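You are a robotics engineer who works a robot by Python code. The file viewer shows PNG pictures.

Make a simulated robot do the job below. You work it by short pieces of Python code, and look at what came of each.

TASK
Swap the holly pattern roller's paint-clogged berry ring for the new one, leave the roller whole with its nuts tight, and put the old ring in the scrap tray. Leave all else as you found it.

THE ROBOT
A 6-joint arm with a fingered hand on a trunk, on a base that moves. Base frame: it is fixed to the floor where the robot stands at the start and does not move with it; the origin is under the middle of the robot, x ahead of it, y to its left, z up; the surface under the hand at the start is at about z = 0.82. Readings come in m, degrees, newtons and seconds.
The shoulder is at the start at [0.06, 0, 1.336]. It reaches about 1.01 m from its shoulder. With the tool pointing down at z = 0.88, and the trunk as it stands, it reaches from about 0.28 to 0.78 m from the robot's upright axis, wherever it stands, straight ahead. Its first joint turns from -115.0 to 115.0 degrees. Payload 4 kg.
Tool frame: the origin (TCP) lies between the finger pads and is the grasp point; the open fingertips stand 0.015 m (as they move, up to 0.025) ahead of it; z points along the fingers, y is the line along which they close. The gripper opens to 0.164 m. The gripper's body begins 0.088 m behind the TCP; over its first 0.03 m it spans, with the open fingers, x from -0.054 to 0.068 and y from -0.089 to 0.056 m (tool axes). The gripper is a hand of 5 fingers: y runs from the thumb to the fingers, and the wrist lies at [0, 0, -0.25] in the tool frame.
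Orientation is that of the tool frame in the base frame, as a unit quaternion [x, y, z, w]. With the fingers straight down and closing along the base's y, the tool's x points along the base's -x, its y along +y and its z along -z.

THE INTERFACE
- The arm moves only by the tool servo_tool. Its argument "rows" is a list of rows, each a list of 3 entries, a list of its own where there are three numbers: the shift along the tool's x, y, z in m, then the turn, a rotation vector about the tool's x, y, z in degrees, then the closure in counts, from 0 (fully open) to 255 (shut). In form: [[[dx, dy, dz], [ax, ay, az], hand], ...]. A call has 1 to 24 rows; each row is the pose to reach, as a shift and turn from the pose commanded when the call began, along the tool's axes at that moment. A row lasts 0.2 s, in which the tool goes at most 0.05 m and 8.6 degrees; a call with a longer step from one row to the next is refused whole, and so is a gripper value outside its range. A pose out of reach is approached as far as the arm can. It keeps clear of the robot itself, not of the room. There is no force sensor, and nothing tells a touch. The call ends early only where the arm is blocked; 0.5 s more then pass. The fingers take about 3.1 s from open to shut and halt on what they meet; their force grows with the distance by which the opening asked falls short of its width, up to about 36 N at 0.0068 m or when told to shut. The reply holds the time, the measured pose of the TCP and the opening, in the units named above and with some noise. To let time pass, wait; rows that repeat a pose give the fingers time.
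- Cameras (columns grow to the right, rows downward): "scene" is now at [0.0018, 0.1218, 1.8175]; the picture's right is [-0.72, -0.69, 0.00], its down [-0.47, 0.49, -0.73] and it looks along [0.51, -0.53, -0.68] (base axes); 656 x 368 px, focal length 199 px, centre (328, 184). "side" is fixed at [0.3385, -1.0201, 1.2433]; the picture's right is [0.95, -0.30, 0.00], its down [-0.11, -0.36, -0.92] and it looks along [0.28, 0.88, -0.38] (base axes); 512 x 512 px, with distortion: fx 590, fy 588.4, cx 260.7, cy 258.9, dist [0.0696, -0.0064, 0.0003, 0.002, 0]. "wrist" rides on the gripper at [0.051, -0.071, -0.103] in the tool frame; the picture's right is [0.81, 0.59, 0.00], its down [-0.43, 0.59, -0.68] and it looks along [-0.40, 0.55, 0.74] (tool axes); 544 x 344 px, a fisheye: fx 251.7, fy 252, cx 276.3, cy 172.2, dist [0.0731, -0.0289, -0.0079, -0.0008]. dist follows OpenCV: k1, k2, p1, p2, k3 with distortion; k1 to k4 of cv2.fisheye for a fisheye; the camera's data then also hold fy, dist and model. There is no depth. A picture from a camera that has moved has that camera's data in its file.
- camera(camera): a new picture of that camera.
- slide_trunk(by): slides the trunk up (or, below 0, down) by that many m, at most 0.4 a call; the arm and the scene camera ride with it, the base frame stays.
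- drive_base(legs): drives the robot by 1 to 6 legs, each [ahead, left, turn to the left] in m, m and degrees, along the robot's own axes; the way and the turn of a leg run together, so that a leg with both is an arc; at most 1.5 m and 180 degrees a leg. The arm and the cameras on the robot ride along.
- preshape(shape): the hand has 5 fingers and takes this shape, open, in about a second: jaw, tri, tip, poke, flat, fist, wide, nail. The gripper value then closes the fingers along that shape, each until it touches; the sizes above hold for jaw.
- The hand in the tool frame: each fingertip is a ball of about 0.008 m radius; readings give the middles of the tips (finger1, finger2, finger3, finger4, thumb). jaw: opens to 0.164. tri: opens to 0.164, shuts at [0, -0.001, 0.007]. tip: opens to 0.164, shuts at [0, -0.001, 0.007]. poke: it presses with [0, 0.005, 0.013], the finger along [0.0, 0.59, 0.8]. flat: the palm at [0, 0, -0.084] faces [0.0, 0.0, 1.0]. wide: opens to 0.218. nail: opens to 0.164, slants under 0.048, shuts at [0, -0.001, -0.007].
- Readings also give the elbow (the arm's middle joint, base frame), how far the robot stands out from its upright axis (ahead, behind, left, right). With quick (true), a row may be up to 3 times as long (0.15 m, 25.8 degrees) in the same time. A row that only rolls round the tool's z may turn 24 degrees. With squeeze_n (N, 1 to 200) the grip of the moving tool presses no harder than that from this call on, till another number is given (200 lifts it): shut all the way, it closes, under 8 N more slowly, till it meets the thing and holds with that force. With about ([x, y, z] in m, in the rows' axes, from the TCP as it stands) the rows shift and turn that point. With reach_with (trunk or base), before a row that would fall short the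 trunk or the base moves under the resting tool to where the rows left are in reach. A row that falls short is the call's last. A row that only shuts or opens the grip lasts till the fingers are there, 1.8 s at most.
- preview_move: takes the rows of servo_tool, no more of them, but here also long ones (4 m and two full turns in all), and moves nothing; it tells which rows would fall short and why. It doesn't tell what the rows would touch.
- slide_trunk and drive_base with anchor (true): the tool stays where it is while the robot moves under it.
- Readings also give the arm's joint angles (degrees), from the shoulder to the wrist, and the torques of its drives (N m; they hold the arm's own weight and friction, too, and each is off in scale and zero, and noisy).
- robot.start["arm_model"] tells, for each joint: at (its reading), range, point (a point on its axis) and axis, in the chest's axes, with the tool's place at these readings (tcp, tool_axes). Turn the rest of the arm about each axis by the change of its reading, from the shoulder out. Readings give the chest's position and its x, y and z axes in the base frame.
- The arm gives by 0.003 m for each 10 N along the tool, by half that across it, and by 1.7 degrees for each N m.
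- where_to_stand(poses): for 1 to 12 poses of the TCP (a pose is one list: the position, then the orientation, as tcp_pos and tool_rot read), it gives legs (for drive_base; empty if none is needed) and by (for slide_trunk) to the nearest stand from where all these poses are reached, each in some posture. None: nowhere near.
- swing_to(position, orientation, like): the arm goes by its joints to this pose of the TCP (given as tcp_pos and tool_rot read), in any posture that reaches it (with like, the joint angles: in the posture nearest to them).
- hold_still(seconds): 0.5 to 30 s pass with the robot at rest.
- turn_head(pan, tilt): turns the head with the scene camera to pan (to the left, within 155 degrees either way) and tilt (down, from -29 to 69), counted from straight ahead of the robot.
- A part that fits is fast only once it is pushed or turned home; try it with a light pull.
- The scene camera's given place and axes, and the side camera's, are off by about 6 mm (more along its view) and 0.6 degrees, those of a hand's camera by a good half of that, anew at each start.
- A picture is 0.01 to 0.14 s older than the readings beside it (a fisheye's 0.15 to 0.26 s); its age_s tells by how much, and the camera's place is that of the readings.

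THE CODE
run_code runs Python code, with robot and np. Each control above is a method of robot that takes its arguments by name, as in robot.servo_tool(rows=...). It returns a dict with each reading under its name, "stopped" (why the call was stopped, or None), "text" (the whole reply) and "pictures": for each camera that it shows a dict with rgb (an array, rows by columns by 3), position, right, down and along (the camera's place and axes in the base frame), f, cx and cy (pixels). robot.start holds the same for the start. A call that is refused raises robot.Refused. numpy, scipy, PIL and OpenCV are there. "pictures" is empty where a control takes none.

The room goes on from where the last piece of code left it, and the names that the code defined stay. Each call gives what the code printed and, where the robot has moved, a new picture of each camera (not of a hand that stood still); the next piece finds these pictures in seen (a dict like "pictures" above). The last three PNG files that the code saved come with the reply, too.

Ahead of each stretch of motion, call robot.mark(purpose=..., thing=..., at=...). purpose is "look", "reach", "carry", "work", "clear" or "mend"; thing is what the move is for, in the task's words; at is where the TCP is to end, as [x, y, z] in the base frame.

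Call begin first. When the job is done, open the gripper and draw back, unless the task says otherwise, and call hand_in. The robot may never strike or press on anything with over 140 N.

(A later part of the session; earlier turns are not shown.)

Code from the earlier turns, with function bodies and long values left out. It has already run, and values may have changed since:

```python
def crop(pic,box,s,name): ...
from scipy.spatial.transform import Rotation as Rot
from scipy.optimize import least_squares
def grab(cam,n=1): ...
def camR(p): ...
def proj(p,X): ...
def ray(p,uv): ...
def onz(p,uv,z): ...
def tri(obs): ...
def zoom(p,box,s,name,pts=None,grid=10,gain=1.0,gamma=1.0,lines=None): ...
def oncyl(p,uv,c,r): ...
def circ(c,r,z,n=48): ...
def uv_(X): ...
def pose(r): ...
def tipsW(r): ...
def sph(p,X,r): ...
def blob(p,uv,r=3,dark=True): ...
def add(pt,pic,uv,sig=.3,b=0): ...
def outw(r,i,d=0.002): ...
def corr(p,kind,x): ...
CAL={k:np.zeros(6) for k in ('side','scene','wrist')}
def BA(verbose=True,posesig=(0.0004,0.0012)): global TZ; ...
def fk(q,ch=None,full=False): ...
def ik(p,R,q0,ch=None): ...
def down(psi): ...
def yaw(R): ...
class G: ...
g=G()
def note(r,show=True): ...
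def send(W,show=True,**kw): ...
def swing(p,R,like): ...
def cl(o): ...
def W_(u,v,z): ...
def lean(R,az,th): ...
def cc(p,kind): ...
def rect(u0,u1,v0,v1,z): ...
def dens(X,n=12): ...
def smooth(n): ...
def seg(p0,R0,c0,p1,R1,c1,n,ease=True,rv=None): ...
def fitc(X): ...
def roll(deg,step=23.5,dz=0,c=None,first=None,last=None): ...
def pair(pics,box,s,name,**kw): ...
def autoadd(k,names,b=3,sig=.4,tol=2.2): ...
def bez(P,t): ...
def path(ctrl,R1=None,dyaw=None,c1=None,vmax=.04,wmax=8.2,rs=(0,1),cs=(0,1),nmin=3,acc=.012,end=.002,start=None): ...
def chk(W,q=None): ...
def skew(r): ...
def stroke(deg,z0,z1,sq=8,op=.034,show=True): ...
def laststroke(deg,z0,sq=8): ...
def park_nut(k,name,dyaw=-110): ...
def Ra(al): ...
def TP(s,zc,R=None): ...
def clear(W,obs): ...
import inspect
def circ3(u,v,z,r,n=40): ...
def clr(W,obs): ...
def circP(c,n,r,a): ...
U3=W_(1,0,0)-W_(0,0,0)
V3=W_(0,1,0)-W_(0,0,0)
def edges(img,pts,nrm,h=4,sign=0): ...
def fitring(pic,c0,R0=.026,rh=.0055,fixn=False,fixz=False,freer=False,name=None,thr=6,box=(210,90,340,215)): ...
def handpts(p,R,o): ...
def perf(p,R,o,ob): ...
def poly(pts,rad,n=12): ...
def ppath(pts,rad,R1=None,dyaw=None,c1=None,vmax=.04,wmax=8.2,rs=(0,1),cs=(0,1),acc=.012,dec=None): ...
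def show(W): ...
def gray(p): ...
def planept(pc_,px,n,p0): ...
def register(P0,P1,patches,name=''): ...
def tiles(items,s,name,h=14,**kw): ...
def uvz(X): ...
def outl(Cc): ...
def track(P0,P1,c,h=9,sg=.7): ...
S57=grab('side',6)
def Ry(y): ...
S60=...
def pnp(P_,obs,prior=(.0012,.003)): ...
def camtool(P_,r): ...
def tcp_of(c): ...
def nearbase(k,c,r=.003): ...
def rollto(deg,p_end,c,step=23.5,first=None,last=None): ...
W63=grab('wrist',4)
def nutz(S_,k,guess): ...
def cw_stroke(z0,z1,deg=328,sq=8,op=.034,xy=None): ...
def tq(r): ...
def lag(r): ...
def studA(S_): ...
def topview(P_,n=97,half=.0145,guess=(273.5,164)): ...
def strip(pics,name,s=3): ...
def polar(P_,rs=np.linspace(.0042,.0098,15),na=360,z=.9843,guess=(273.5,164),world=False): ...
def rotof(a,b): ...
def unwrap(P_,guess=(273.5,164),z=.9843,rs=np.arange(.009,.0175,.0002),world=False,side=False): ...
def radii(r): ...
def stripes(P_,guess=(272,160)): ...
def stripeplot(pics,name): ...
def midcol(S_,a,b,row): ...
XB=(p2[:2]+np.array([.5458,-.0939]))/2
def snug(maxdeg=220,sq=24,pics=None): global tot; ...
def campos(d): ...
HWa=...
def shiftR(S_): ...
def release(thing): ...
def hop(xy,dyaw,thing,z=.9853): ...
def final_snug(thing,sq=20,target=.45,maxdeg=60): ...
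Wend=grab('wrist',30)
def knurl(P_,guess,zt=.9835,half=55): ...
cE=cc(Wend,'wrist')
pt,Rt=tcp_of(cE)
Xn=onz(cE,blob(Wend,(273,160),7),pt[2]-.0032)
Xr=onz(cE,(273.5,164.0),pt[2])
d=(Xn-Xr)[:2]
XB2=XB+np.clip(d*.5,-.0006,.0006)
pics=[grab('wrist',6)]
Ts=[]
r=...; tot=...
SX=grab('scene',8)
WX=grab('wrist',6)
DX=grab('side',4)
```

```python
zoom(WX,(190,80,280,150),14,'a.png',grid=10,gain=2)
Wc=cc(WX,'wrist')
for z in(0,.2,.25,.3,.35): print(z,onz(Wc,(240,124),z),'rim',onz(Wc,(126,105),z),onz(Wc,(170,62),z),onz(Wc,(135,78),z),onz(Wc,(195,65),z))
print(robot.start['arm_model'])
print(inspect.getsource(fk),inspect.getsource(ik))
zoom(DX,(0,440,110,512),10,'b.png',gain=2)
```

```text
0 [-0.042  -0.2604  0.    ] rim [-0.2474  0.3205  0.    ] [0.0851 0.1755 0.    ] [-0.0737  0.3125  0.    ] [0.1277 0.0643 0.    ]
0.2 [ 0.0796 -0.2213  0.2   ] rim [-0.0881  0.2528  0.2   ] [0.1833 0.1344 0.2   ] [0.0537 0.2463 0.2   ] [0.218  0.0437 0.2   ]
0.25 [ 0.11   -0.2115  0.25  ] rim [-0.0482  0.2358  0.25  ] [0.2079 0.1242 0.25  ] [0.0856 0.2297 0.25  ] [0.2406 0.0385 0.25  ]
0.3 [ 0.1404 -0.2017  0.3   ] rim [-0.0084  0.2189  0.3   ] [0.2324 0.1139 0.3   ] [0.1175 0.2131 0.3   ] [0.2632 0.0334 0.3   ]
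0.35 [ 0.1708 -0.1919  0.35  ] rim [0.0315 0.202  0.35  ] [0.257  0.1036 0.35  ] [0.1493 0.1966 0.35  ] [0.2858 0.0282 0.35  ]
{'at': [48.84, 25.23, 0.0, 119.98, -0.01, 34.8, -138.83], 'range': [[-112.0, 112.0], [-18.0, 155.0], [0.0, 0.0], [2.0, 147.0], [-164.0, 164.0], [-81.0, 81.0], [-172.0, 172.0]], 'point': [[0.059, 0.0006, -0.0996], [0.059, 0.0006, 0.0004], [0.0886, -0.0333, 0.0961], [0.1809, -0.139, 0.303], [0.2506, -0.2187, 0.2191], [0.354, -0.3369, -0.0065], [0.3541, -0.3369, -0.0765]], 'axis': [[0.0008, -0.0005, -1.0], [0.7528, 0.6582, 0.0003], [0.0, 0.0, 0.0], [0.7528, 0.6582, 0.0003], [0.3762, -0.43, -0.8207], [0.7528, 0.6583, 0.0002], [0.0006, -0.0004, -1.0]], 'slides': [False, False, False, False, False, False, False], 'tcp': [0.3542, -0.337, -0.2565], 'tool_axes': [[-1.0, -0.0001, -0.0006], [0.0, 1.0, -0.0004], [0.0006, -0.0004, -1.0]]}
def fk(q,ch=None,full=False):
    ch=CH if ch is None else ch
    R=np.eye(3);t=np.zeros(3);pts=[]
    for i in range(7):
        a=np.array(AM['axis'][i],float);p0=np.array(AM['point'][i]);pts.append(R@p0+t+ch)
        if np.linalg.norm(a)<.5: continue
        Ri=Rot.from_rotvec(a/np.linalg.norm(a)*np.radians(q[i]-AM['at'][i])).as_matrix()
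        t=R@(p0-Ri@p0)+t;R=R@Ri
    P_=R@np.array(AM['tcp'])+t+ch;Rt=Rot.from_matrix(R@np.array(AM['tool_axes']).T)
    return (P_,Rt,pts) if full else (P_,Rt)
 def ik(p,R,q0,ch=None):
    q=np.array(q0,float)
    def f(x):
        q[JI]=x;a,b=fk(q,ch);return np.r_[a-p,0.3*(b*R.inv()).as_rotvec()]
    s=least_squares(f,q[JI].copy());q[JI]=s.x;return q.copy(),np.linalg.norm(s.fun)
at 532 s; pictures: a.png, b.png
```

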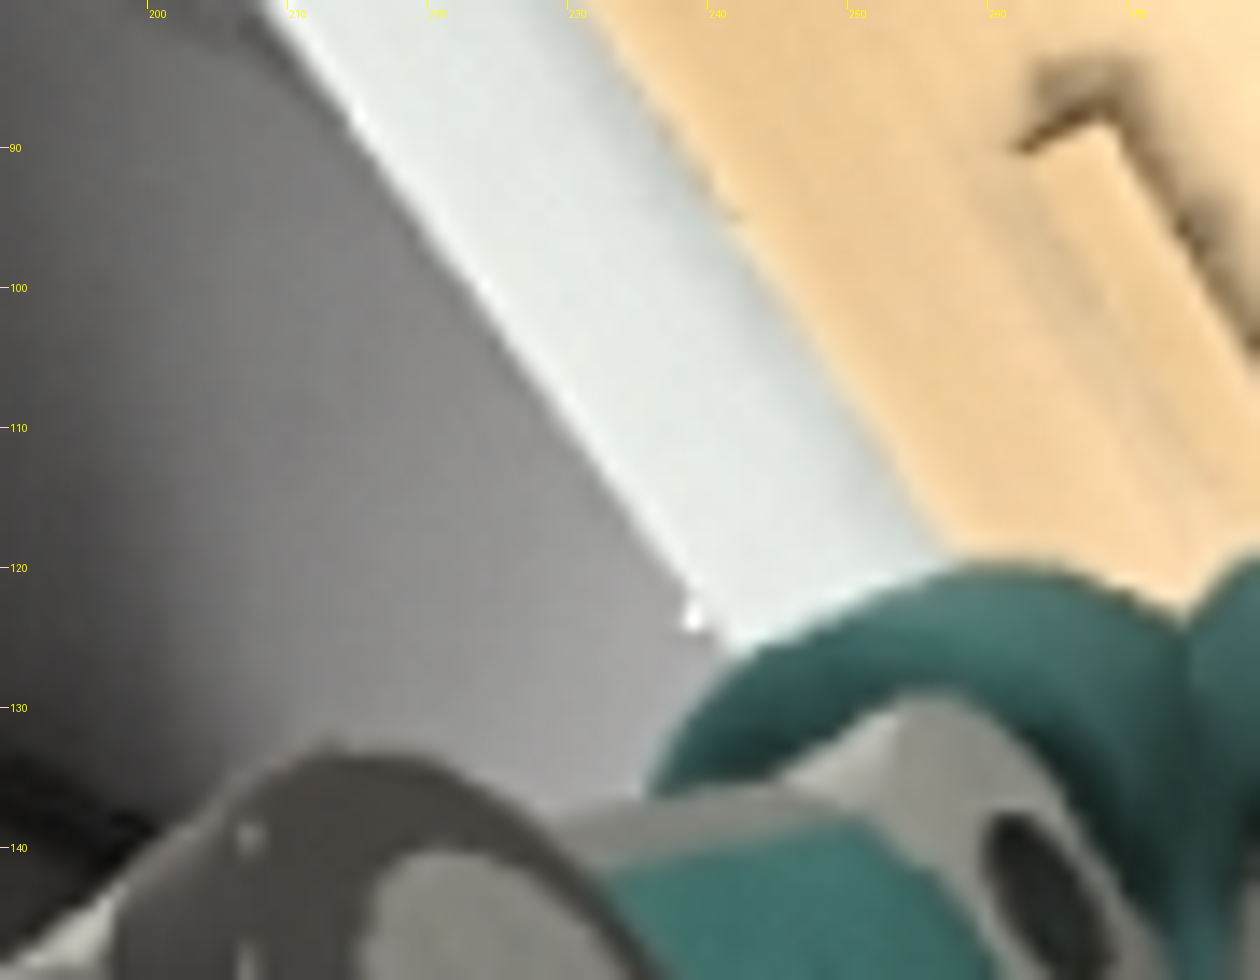

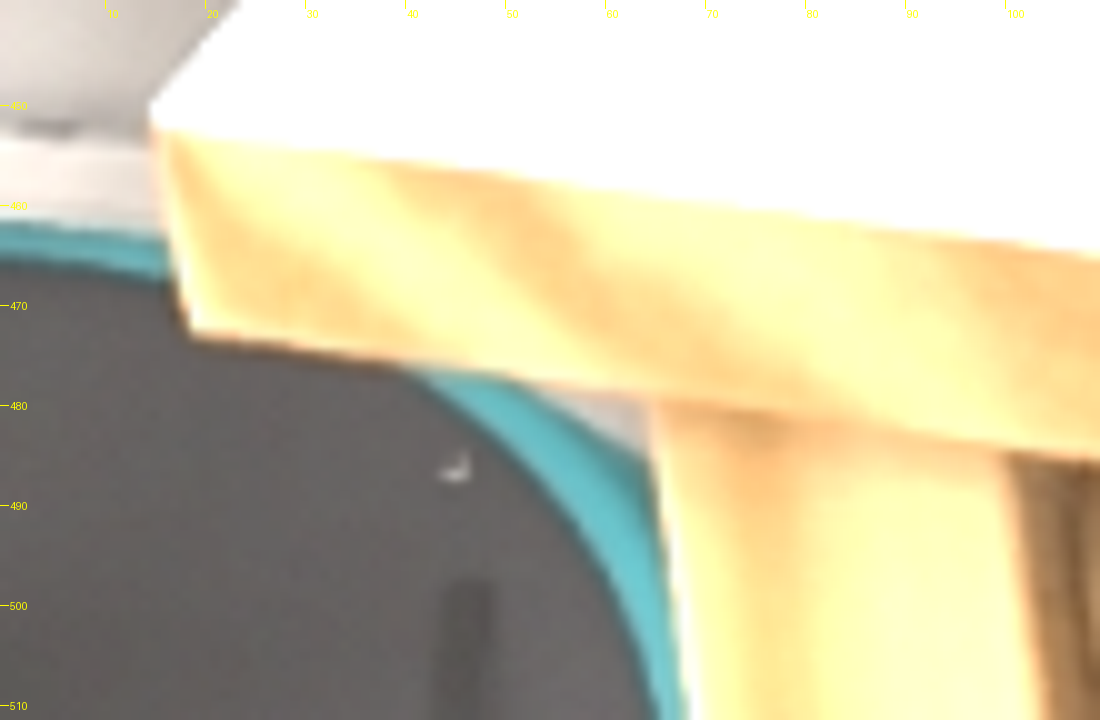

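```python
tgt=W_(-.03,-.17,1.02)
Ws=path([g.p+[0,0,.035],tgt],c1=0,vmax=.03);Q=chk(Ws)
robot.mark(purpose='look',thing='fallen holly pattern roller',at=[float(x) for x in tgt])
r=send(Ws,squeeze_n=200)
WX=grab('wrist',4);SX=grab('scene',6)
zoom(WX,(0,0,544,344),2.6,'a.png',grid=50,gain=1.5)
zoom(SX,(0,0,656,368),2.2,'b.png',grid=50,gain=1.4)
```

```text
rows 17 q min [ -1.  25.   0. 110.   0.  18. 100.] max [ 11.  41.   0. 137.   0.  29. 112.] end [ -1.  25.   0. 137.   0.  18. 112.]
t 536.2 stop None tcp [0.409  0.0089 1.0193] err mm [ 0.7  0.5 -0.7] rot err [ 0.1 -0.1  0. ] yaw 159.0 open 0.127
  q [-1.2, 24.6, 0.0, 137.0, 0.3, 18.2, 111.9] tq [0.52, -14.22, 1.48, -6.27, 0.17, 0.01, -0.24] chest z 1.3352
  tips [[70.6, -22.9, 7.9], [43.6, 60.5, 6.5], [-44.0, 61.4, 7.5], [-71.4, -23.2, 6.6], [-0.2, -74.3, 7.0]]
at 536 s; pictures: scene, wrist, side, a.png, b.png
```

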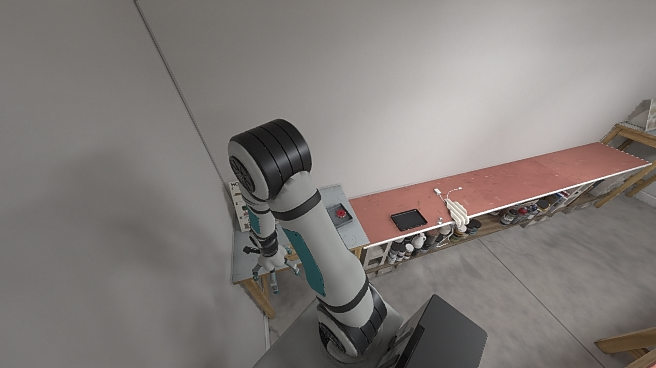

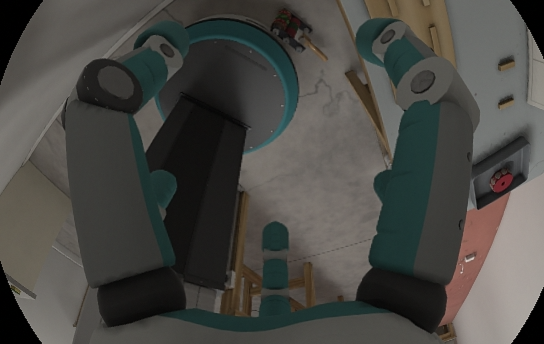

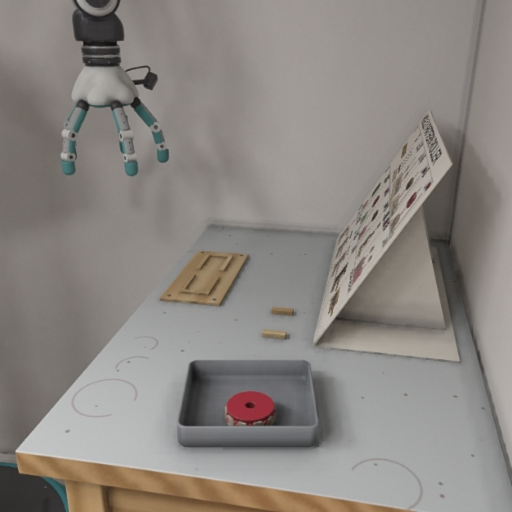

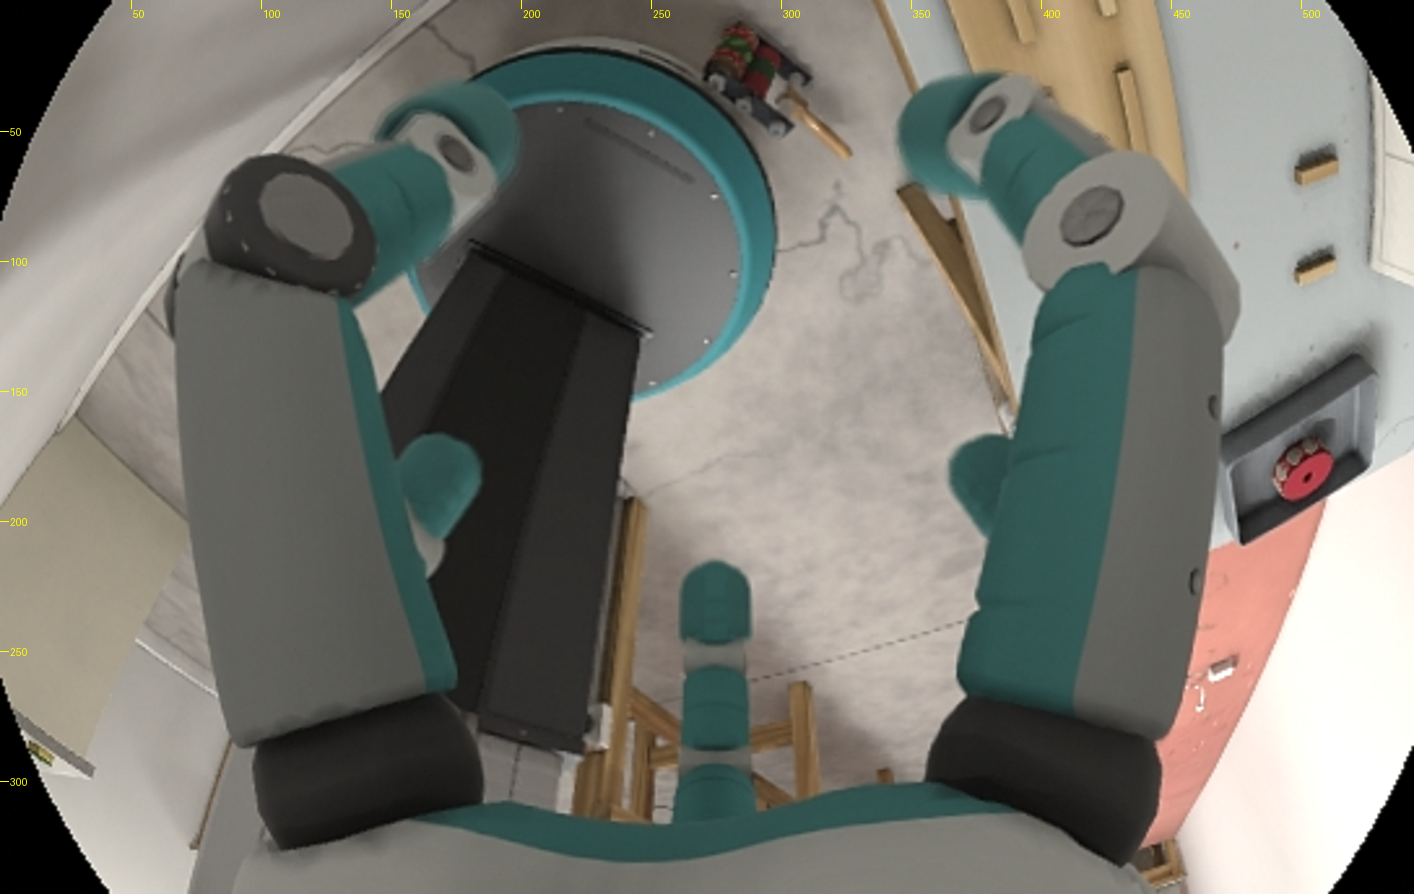

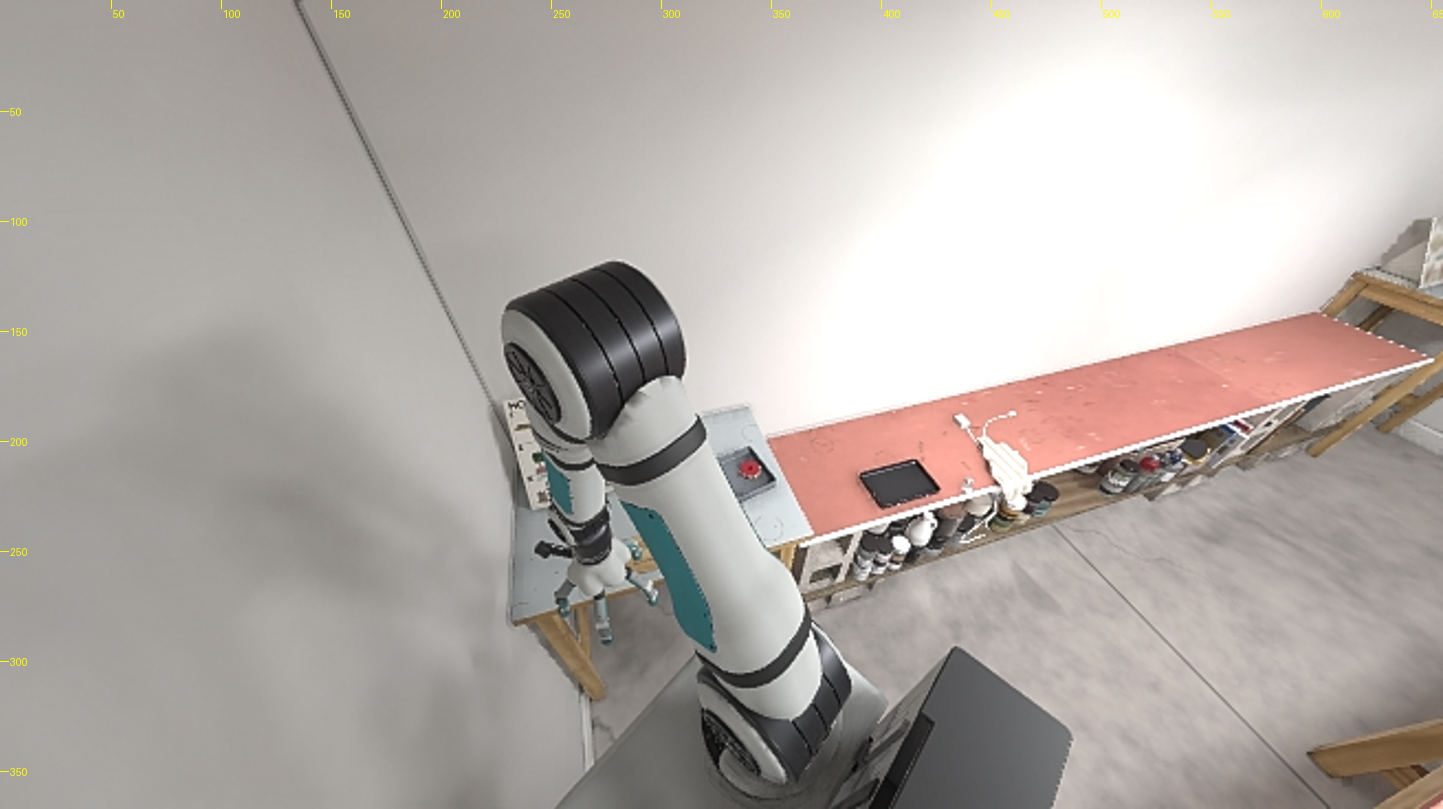

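```python
WX=grab('wrist',20);Wc=cc(WX,'wrist');WF0=WX
zoom(WX,(255,0,345,75),14,'a.png',grid=10,gain=2.2)
for nm,q,z in(('nutC',(275.5,31.5),.03),('nutB',(286,40),.03),('nutA',(298,49),.03),('handle tip',(326,59),.015),('base A',(307,30),.02),('stack bottom',(286,12),.03),('leg foot R',(347,73),0),('wall foot 1',(150,8),0),('wall foot 2',(50,128),0),('wall foot 3',(25,165),0)):
    X=onz(Wc,q,z);print(nm,np.round(X,3),np.round(uv_(X),3))
Sc=cc(SX,'scene')
for nm,q in(('left front leg foot',(271,317)),('wall',(267,340))): X=onz(Sc,q,0);print(nm,np.round(X,3),np.round(uv_(X),3))
print('robot uv',uv_(np.zeros(3)))
print(g.r['text'])
```

```text
nutC [ 0.303 -0.063  0.03 ] [-0.144 -0.226]
nutB [ 0.296 -0.12   0.03 ] [-0.197 -0.204]
nutA [ 0.292 -0.185  0.03 ] [-0.255 -0.176]
handle tip [ 0.324 -0.317  0.015] [-0.354 -0.083]
base A [ 0.38 -0.17  0.02] [-0.199 -0.107]
stack bottom [ 0.395 -0.054  0.03 ] [-0.091 -0.151]
leg foot R [ 0.327 -0.445  0.   ] [-0.464 -0.017]
wall foot 1 [0.13  0.469 0.   ] [ 0.234 -0.639]
wall foot 2 [-0.858  0.96   0.   ] [ 0.175 -1.741]
wall foot 3 [-1.449  1.295  0.   ] [ 0.175 -2.42 ]
left front leg foot [0.629 0.119 0.   ] [ 0.175 -0.033]
wall [0.529 0.222 0.   ] [ 0.215 -0.17 ]
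robot uv [-0.2385 -0.5212]
time_s: 536.2
tcp_pos: [0.409, 0.0089, 1.0193]
tool_rot: [0.983, -0.182, 0.001, -0.001]
opening: 0.127
shape: jaw
fingertips: [[0.0706, -0.0229, 0.0079], [0.0436, 0.0605, 0.0065], [-0.044, 0.0614, 0.0075], [-0.0714, -0.0232, 0.0066], [-0.0002, -0.0743, 0.007]]
joint angles: [-1.2, 24.6, 0.0, 137.0, 0.3, 18.2, 111.9]
joint torques: [0.52, -14.22, 1.48, -6.27, 0.17, 0.01, -0.24]
elbow: [0.2391, 0.0026, 1.6422]
joints allow a turn about the tool's z of: [60.0, -280.0]
trunk travel left (down, up): [-0.864, 0.126]
robot x, y, heading: [-0.0026, -0.0006, -0.2]
stands out: [0.508, 0.343, 0.308, 0.31]
chest position: [0.0009, 0.0016, 1.3352]
chest axes: [[1.0, 0.0, -0.0011], [0.0, 1.0, -0.0009], [0.0011, 0.0009, 1.0]]
head pan, tilt: [-46.1, 42.9]
at 537 s; pictures: a.png
```

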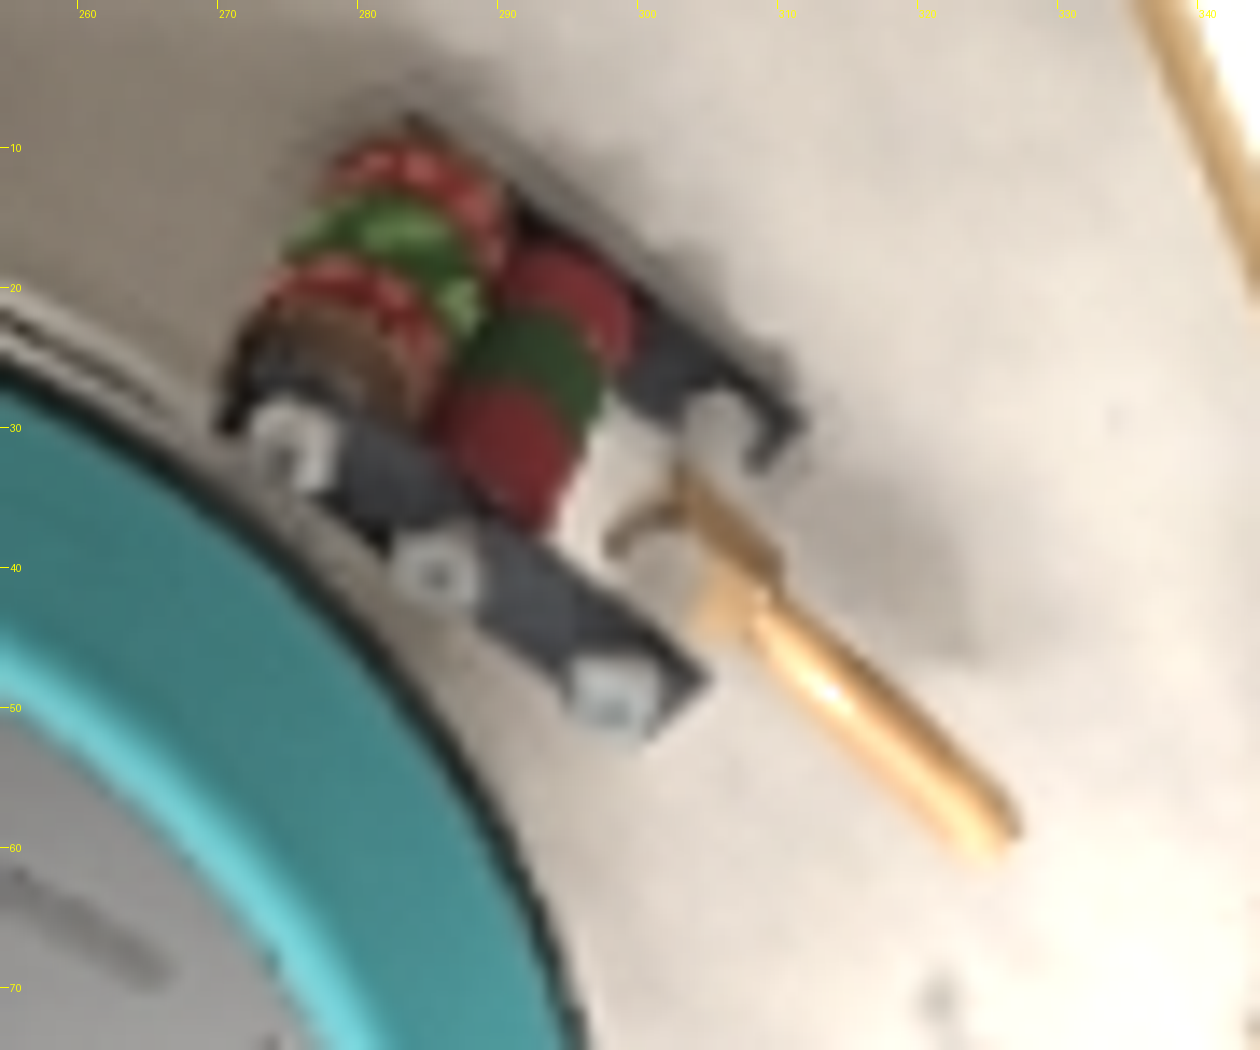

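```python
# roller frame: x=u, y=-v (right-handed with z up), origin under rod C at the underside of the bottom plate
Dc=cc(S60,'side')
print('handle tip',uvz(onz(Dc,(167.5,284.5),.899)))
def onv(c,q,v):
    o,d=ray(c,q);t=(v-(o-W_(0,0,0))@V3)/(d@V3);return o+d*t
def onu(c,q,u):
    o,d=ray(c,q);t=(u-(o-W_(0,0,0))@U3)/(d@U3);return o+d*t
C63=cc(W63,'wrist');C70=cc(HWa[0],'wrist')
zoom(HWa[0],(110,0,450,200),4,'a.png',grid=20,gain=1.6)
zoom(S57,(155,170,255,310),7,'b.png',grid=10,gain=1.4)
```

```text
handle tip [-262.1    6.5  899. ]
at 537 s; pictures: a.png, b.png
```

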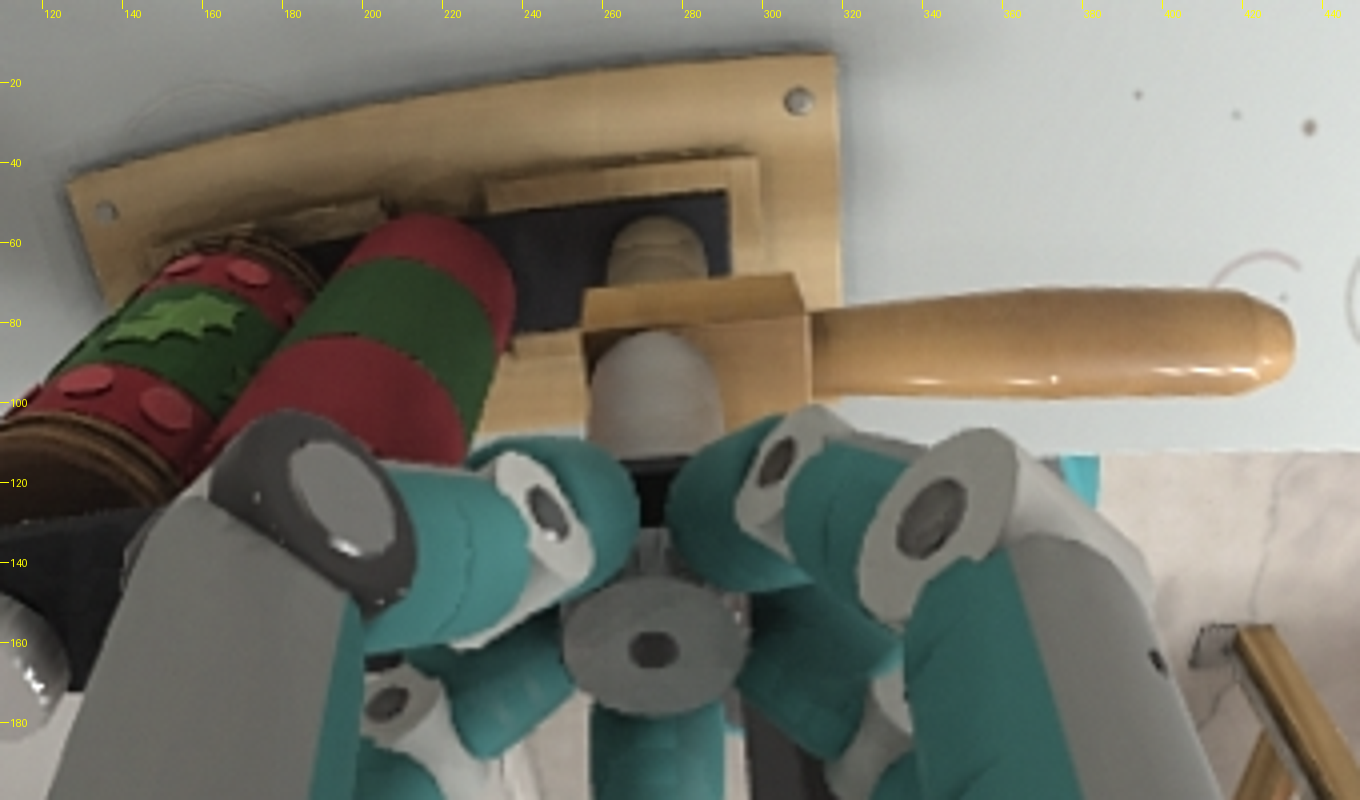

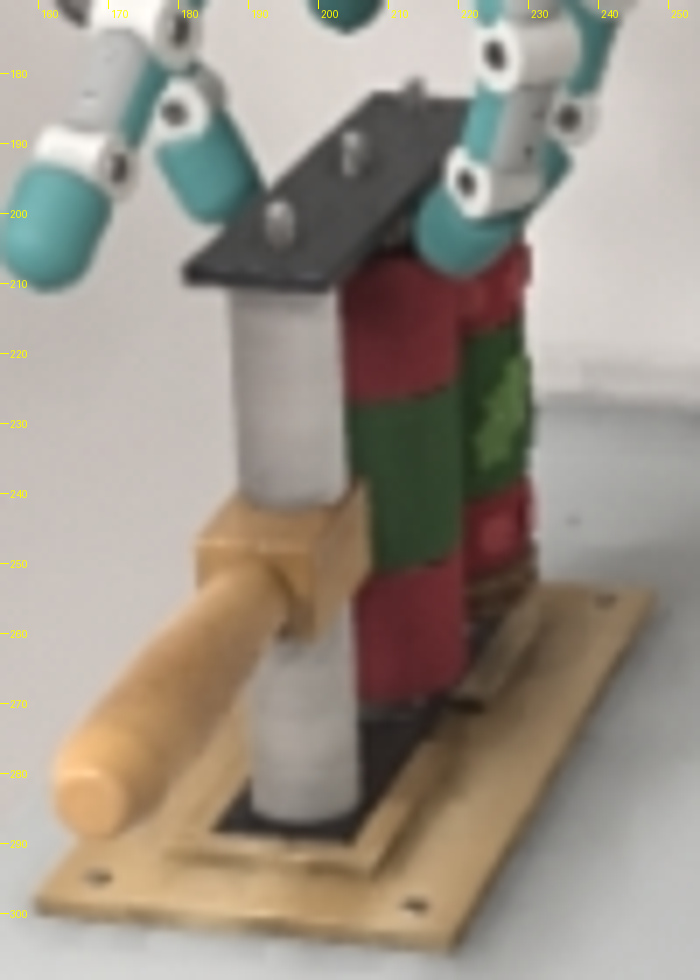

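```python
Dc=cc(S57,'side')
for nm,qa,qs in(('base corner -u,+v',(290.8,47),(204.7,289.2)),('block top -u+v',(310.5,77),(199.5,247.5)),('block bot -u+v',(307.5,67.5),(199.8,260.5)),('tip',(433,85.5),(167.6,284.8))):
    X,e=tri([(C70,qa),(Dc,qs)]);print(nm,uvz(X),e)
print('block top +u+v',uvz(onz(C70,(255,82),.911)),'handle edges',[uvz(onz(C70,q,.899)) for q in((375,71.5),(375,99),(315,77),(315,98))])
def RM(u,v,z): return np.array([u,-v,z-.826])
MP=[(RM(0,0,.984),(274.8,31.9)),(RM(-.052,0,.984),(285.8,40.9)),(RM(-.112,0,.984),(298.3,50.0)),(RM(-.131,.0165,.968),(305.3,47.9)),(RM(-.131,-.0165,.968),(300.8,52.5)),(RM(-.131,.0165,.830),(312,29.9)),(RM(.019,.0165,.830),(284,7.8)),(RM(.019,-.0165,.968),(270,30.5))]
def fitroller(obs,x0,floor=True):
    def res(x):
        R=Rot.from_rotvec(x[3:]);o=[]
        for c,P_ in obs:
            for m,q in P_: o+=list(proj(c,R.apply(m)+x[:3])[0]-q)
        if floor: o.append(((R.apply(HULL)+x[:3])[:,2].min())/.002)
        return o
    r=least_squares(res,x0,loss='soft_l1',x_scale=[.01]*3+[.1]*3);return r.x,r.fun
HULL=np.array([RM(u,v,z) for u in(.019,-.131) for v in(-.0165,.0165) for z in(.826,.968)]+[RM(.027*np.cos(a),.027*np.sin(a),z) for a in np.linspace(0,6.28,16) for z in(.841,.951)])
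for sgn in(1,-1):
    MPs=[(m*np.array([1,sgn,1]),q) for m,q in MP]
    best=min((fitroller([(Wc,MPs)],np.r_[.38,-.05,.02,(Rot.from_euler('z',85,degrees=True)*Rot.from_euler('x',t,degrees=True)).as_rotvec()]) for t in(-60,-30,0,30,60)),key=lambda r:np.sum(np.square(r[1])))
    x,f=best;R=Rot.from_rotvec(x[3:]);print(sgn,np.round(x[:3],3),'axes',np.round(R.as_matrix().T,2).tolist(),'res',np.round(f,1))
    print('  nuts',np.round(R.apply([m for m,q in MPs[:3]])+x[:3],3).tolist(),'tip',proj(Wc,R.apply(RM(-.255,0,.899))+x[:3]))
    if sgn==1: XR0=x
```

```text
base corner -u,+v [-131.8   18.   832. ] [array([0.1, 0.2]), array([0.1, 0. ])]
block top -u+v [-142.2   14.8  908.8] [array([-0.2, -0.9]), array([-0.4, -0.2])]
block bot -u+v [-142.3   14.5  886.8] [array([-0.2, -0.6]), array([-0.3, -0.1])]
tip [-252.9   -1.3  896. ] [array([-0.9, -5.1]), array([-2.9, -1.6])]
block top +u+v [-100.6   16.9  911. ] handle edges [array([-196.1,   10.2,  899. ]), array([-197.7,  -15.2,  899. ]), array([-146.7,    9.7,  899. ]), array([-145.5,   -9. ,  899. ])]
1 [ 0.389 -0.056  0.007] axes [[0.07, 1.0, -0.0], [-0.89, 0.06, -0.45], [-0.45, 0.03, 0.89]] res [ 0.   0.5  0.2 -0.3  0.1 -0.1  0.4  0.3 -0.3  0.3  0.2 -0.1 -0.2 -0.  -0.4 -0.6 -0.1]
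  nuts [[0.318, -0.05, 0.148], [0.315, -0.102, 0.148], [0.311, -0.162, 0.149]] tip [[328.9668  59.1027]]
-1 [ 0.416 -0.059  0.011] axes [[0.04, 1.0, -0.01], [-0.74, 0.02, -0.67], [-0.67, 0.04, 0.74]] res [-0.5  1.6 -0.4  0.3 -0.4  0.1 -4.3  3.8  4.6 -4.1  0.5 -0.7 -0.2  0.3  3.7 -4.7 -0. ]
  nuts [[0.31, -0.053, 0.129], [0.308, -0.105, 0.13], [0.306, -0.165, 0.13]] tip [[331.9494  56.1475]]
at 537 s; pictures: none, as the robot has not moved
```

```python
S=grab('scene',4);Wc=grab('wrist',4);Sd=grab('side',2)
print({k:v for k,v in S.items() if k not in('rgb','avg')})
print({k:v for k,v in Wc.items() if k not in('rgb','avg')})
print(CAL)
zoom(S,(0,0,656,368),2,'a.png',grid=50)
zoom(Wc,(0,0,544,344),2.4,'b.png',grid=50)
zoom(Sd,(0,0,512,512),2,'c.png',grid=50)
print(XR0, HULL.shape)
print(robot.start['arm_model'])
```

```text
{'position': array([0.0024, 0.1242, 1.8173]), 'right': array([-0.7208, -0.6932,  0.0014]), 'down': array([-0.4731,  0.4904, -0.7319]), 'along': array([ 0.5067, -0.5282, -0.6814]), 'f': 199.4, 'cx': 328.0, 'cy': 184.0, 'age_s': 0.046}
{'position': array([0.482 , 0.055 , 1.1217]), 'right': array([ 0.5465, -0.8374,  0.0022]), 'down': array([-0.6194, -0.4024,  0.6741]), 'along': array([-0.5636, -0.3699, -0.7387]), 'f': 251.7, 'cx': 276.3, 'cy': 172.2, 'fy': 252.0, 'dist': array([ 0.0731, -0.0289, -0.0079, -0.0008]), 'model': 'fisheye', 'age_s': 0.211}
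{'side': array([ 0.0082, -0.0001, -0.0011,  0.0013, -0.0043, -0.003 ]), 'scene': array([-0.0006, -0.0054,  0.0018, -0.0009,  0.0024, -0.0008]), 'wrist': array([ 0.0012, -0.0004,  0.0004,  0.0023, -0.0004, -0.0009])}
[ 0.3895 -0.0556  0.0074 -0.3787 -0.3499  1.4739] (40, 3)
{'at': [48.84, 25.23, 0.0, 119.98, -0.01, 34.8, -138.83], 'range': [[-112.0, 112.0], [-18.0, 155.0], [0.0, 0.0], [2.0, 147.0], [-164.0, 164.0], [-81.0, 81.0], [-172.0, 172.0]], 'point': [[0.059, 0.0006, -0.0996], [0.059, 0.0006, 0.0004], [0.0886, -0.0333, 0.0961], [0.1809, -0.139, 0.303], [0.2506, -0.2187, 0.2191], [0.354, -0.3369, -0.0065], [0.3541, -0.3369, -0.0765]], 'axis': [[0.0008, -0.0005, -1.0], [0.7528, 0.6582, 0.0003], [0.0, 0.0, 0.0], [0.7528, 0.6582, 0.0003], [0.3762, -0.43, -0.8207], [0.7528, 0.6583, 0.0002], [0.0006, -0.0004, -1.0]], 'slides': [False, False, False, False, False, False, False], 'tcp': [0.3542, -0.337, -0.2565], 'tool_axes': [[-1.0, -0.0001, -0.0006], [0.0, 1.0, -0.0004], [0.0006, -0.0004, -1.0]]}
at 537 s; pictures: a.png, b.png, c.png
```

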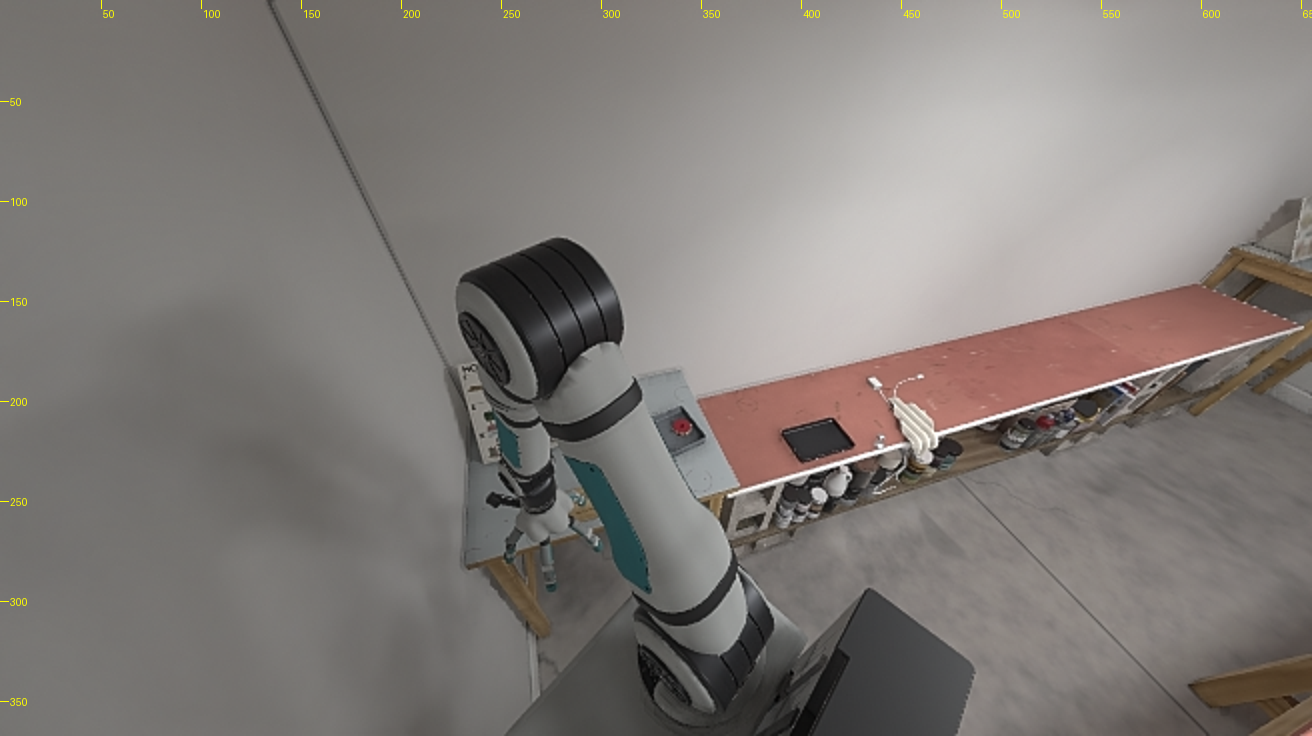

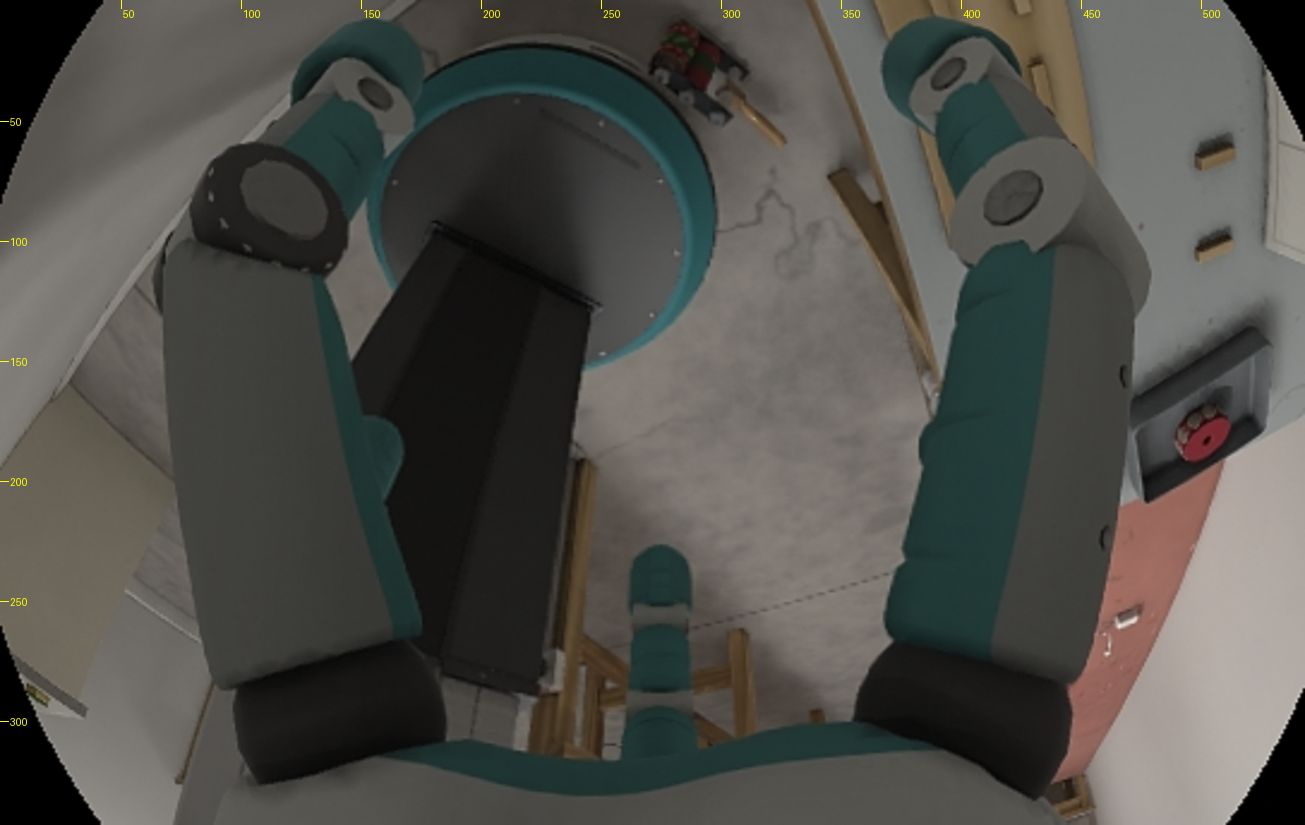

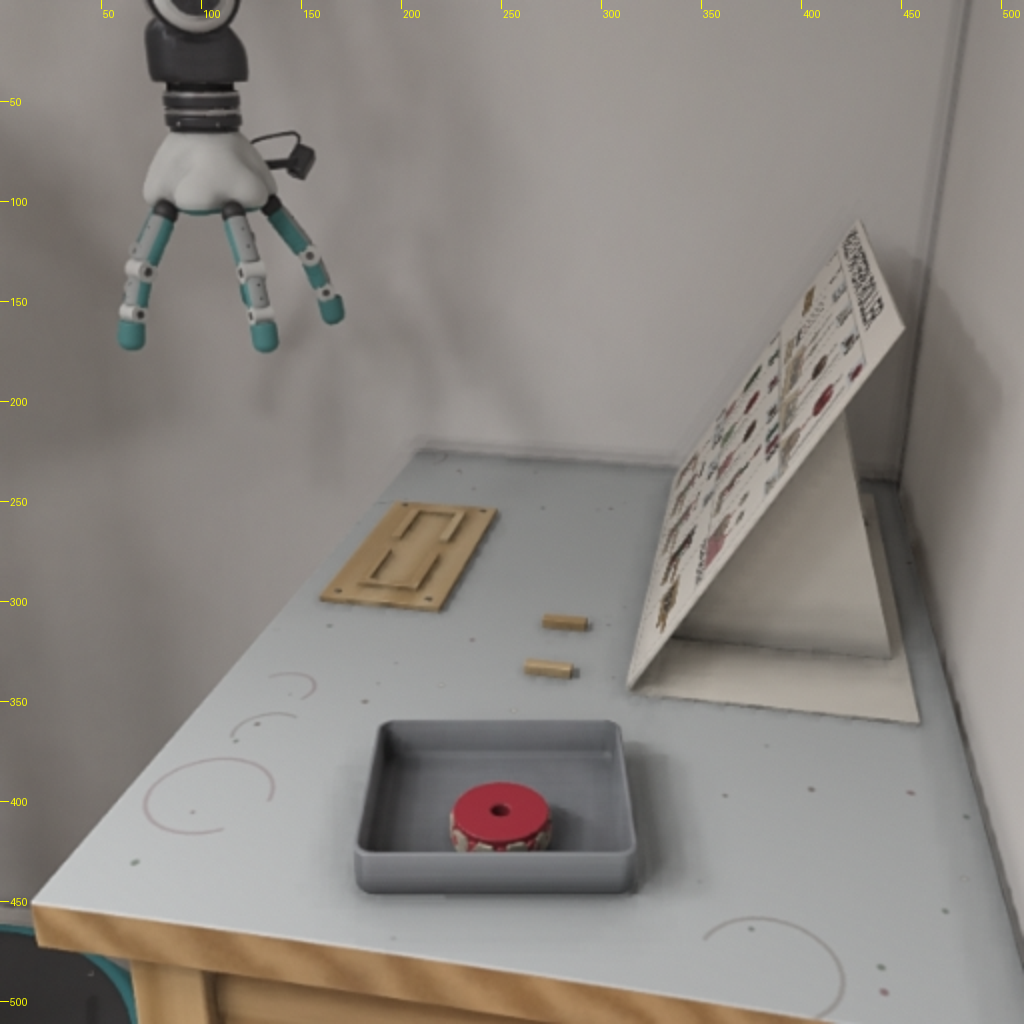

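```python
Wc=cc(grab('wrist',12),'wrist')
R0=Rot.from_rotvec(XR0[3:])
def rl(x):
    R=Rot.from_rotvec(x[3:]);T=lambda P:R.apply(np.array(P))+x[:3];L=[]
    for z in(.826,.968):
        L.append(T([RM(u,v,z) for u,v in((-.131,-.0165),(.019,-.0165),(.019,.0165),(-.131,.0165),(-.131,-.0165))]))
    for u in(0,-.052,-.112): L.append(T([RM(u,0,.826),RM(u,0,.984)]))
    L.append(T([RM(-.112,0,.898),RM(-.255,0,.898)]))
    return L
a=zoom(Wc,(230,0,370,90),9,'a.png',gain=2,lines=[proj(Wc,l) for l in rl(XR0)])
b=zoom(Wc,(230,0,370,90),9,'b.png',gain=2)
r=robot.camera(camera='wrist');print(r['text'])
```

```text
taken
at 537 s; pictures: a.png, b.png
```

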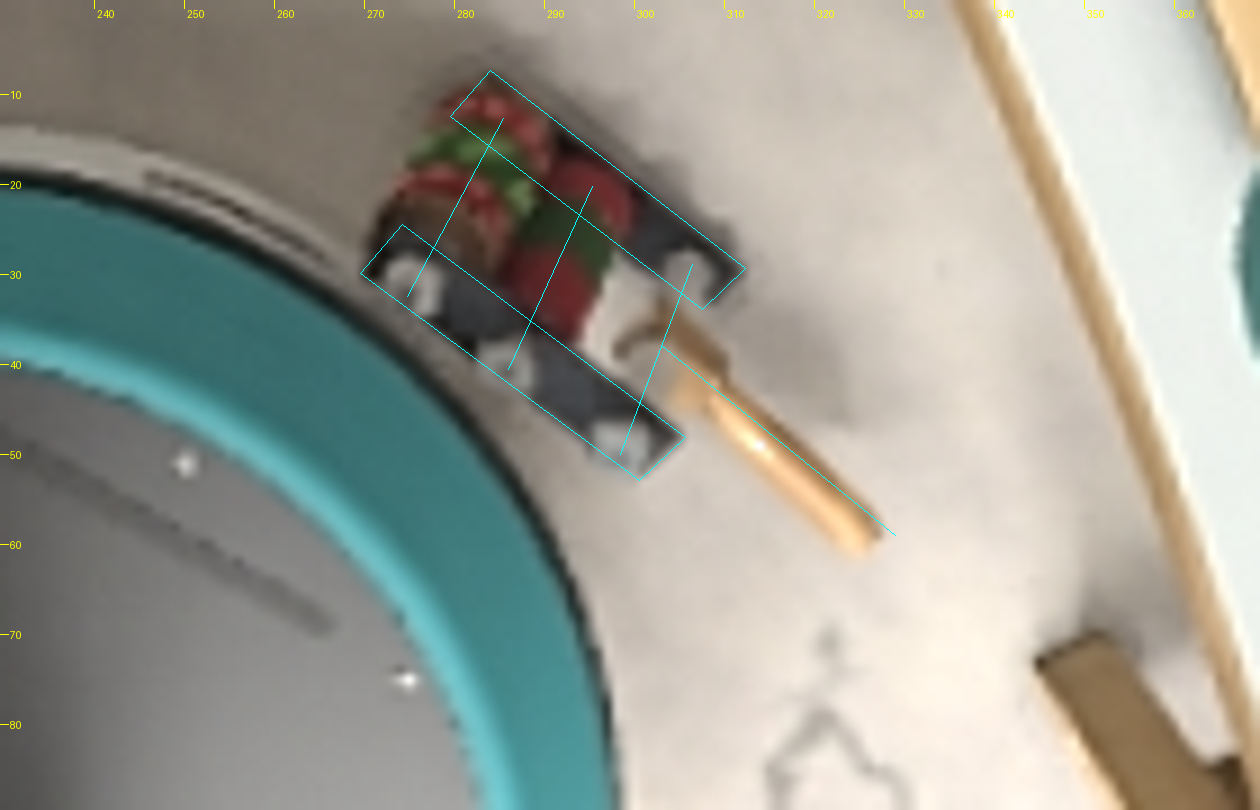

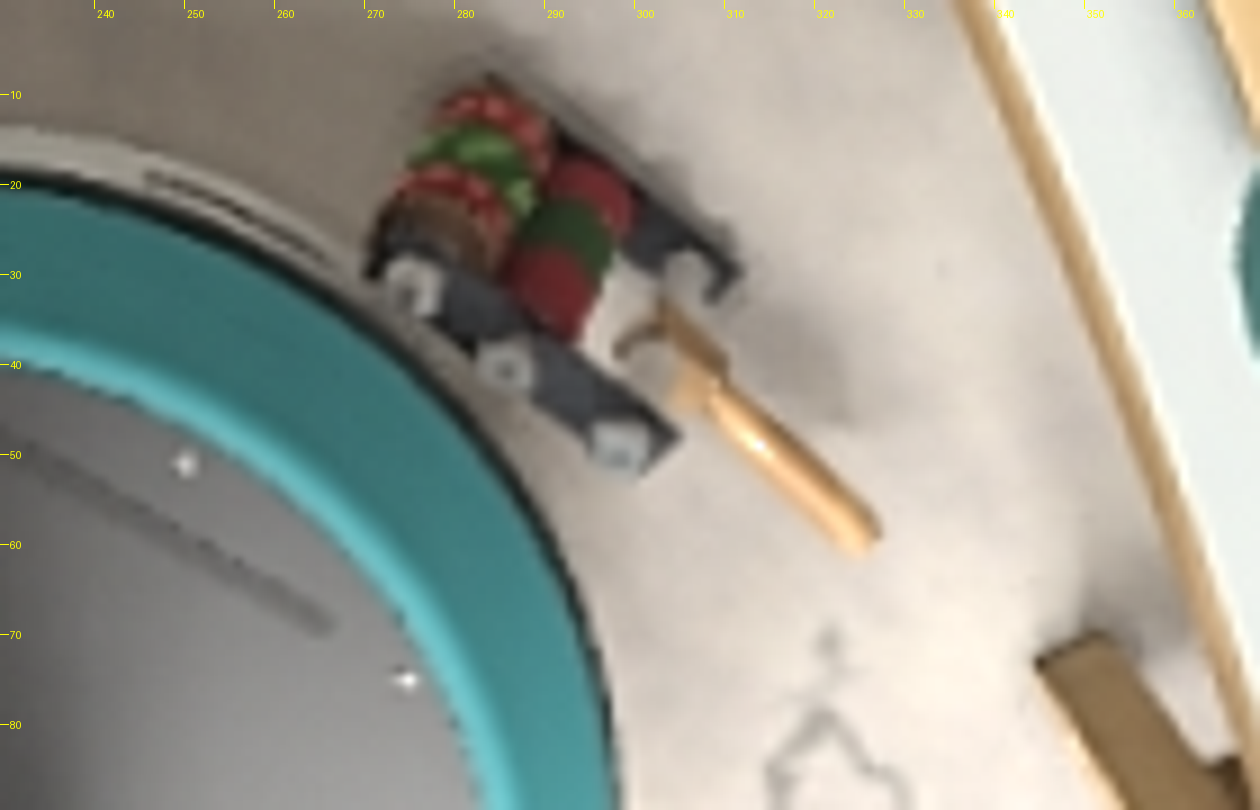

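```python
a=zoom(Wc,(130,0,320,170),6,'a.png',gain=2)
print(Wc['position'])
```

```text
[0.4826 0.054  1.1212]
at 537 s; pictures: a.png
```

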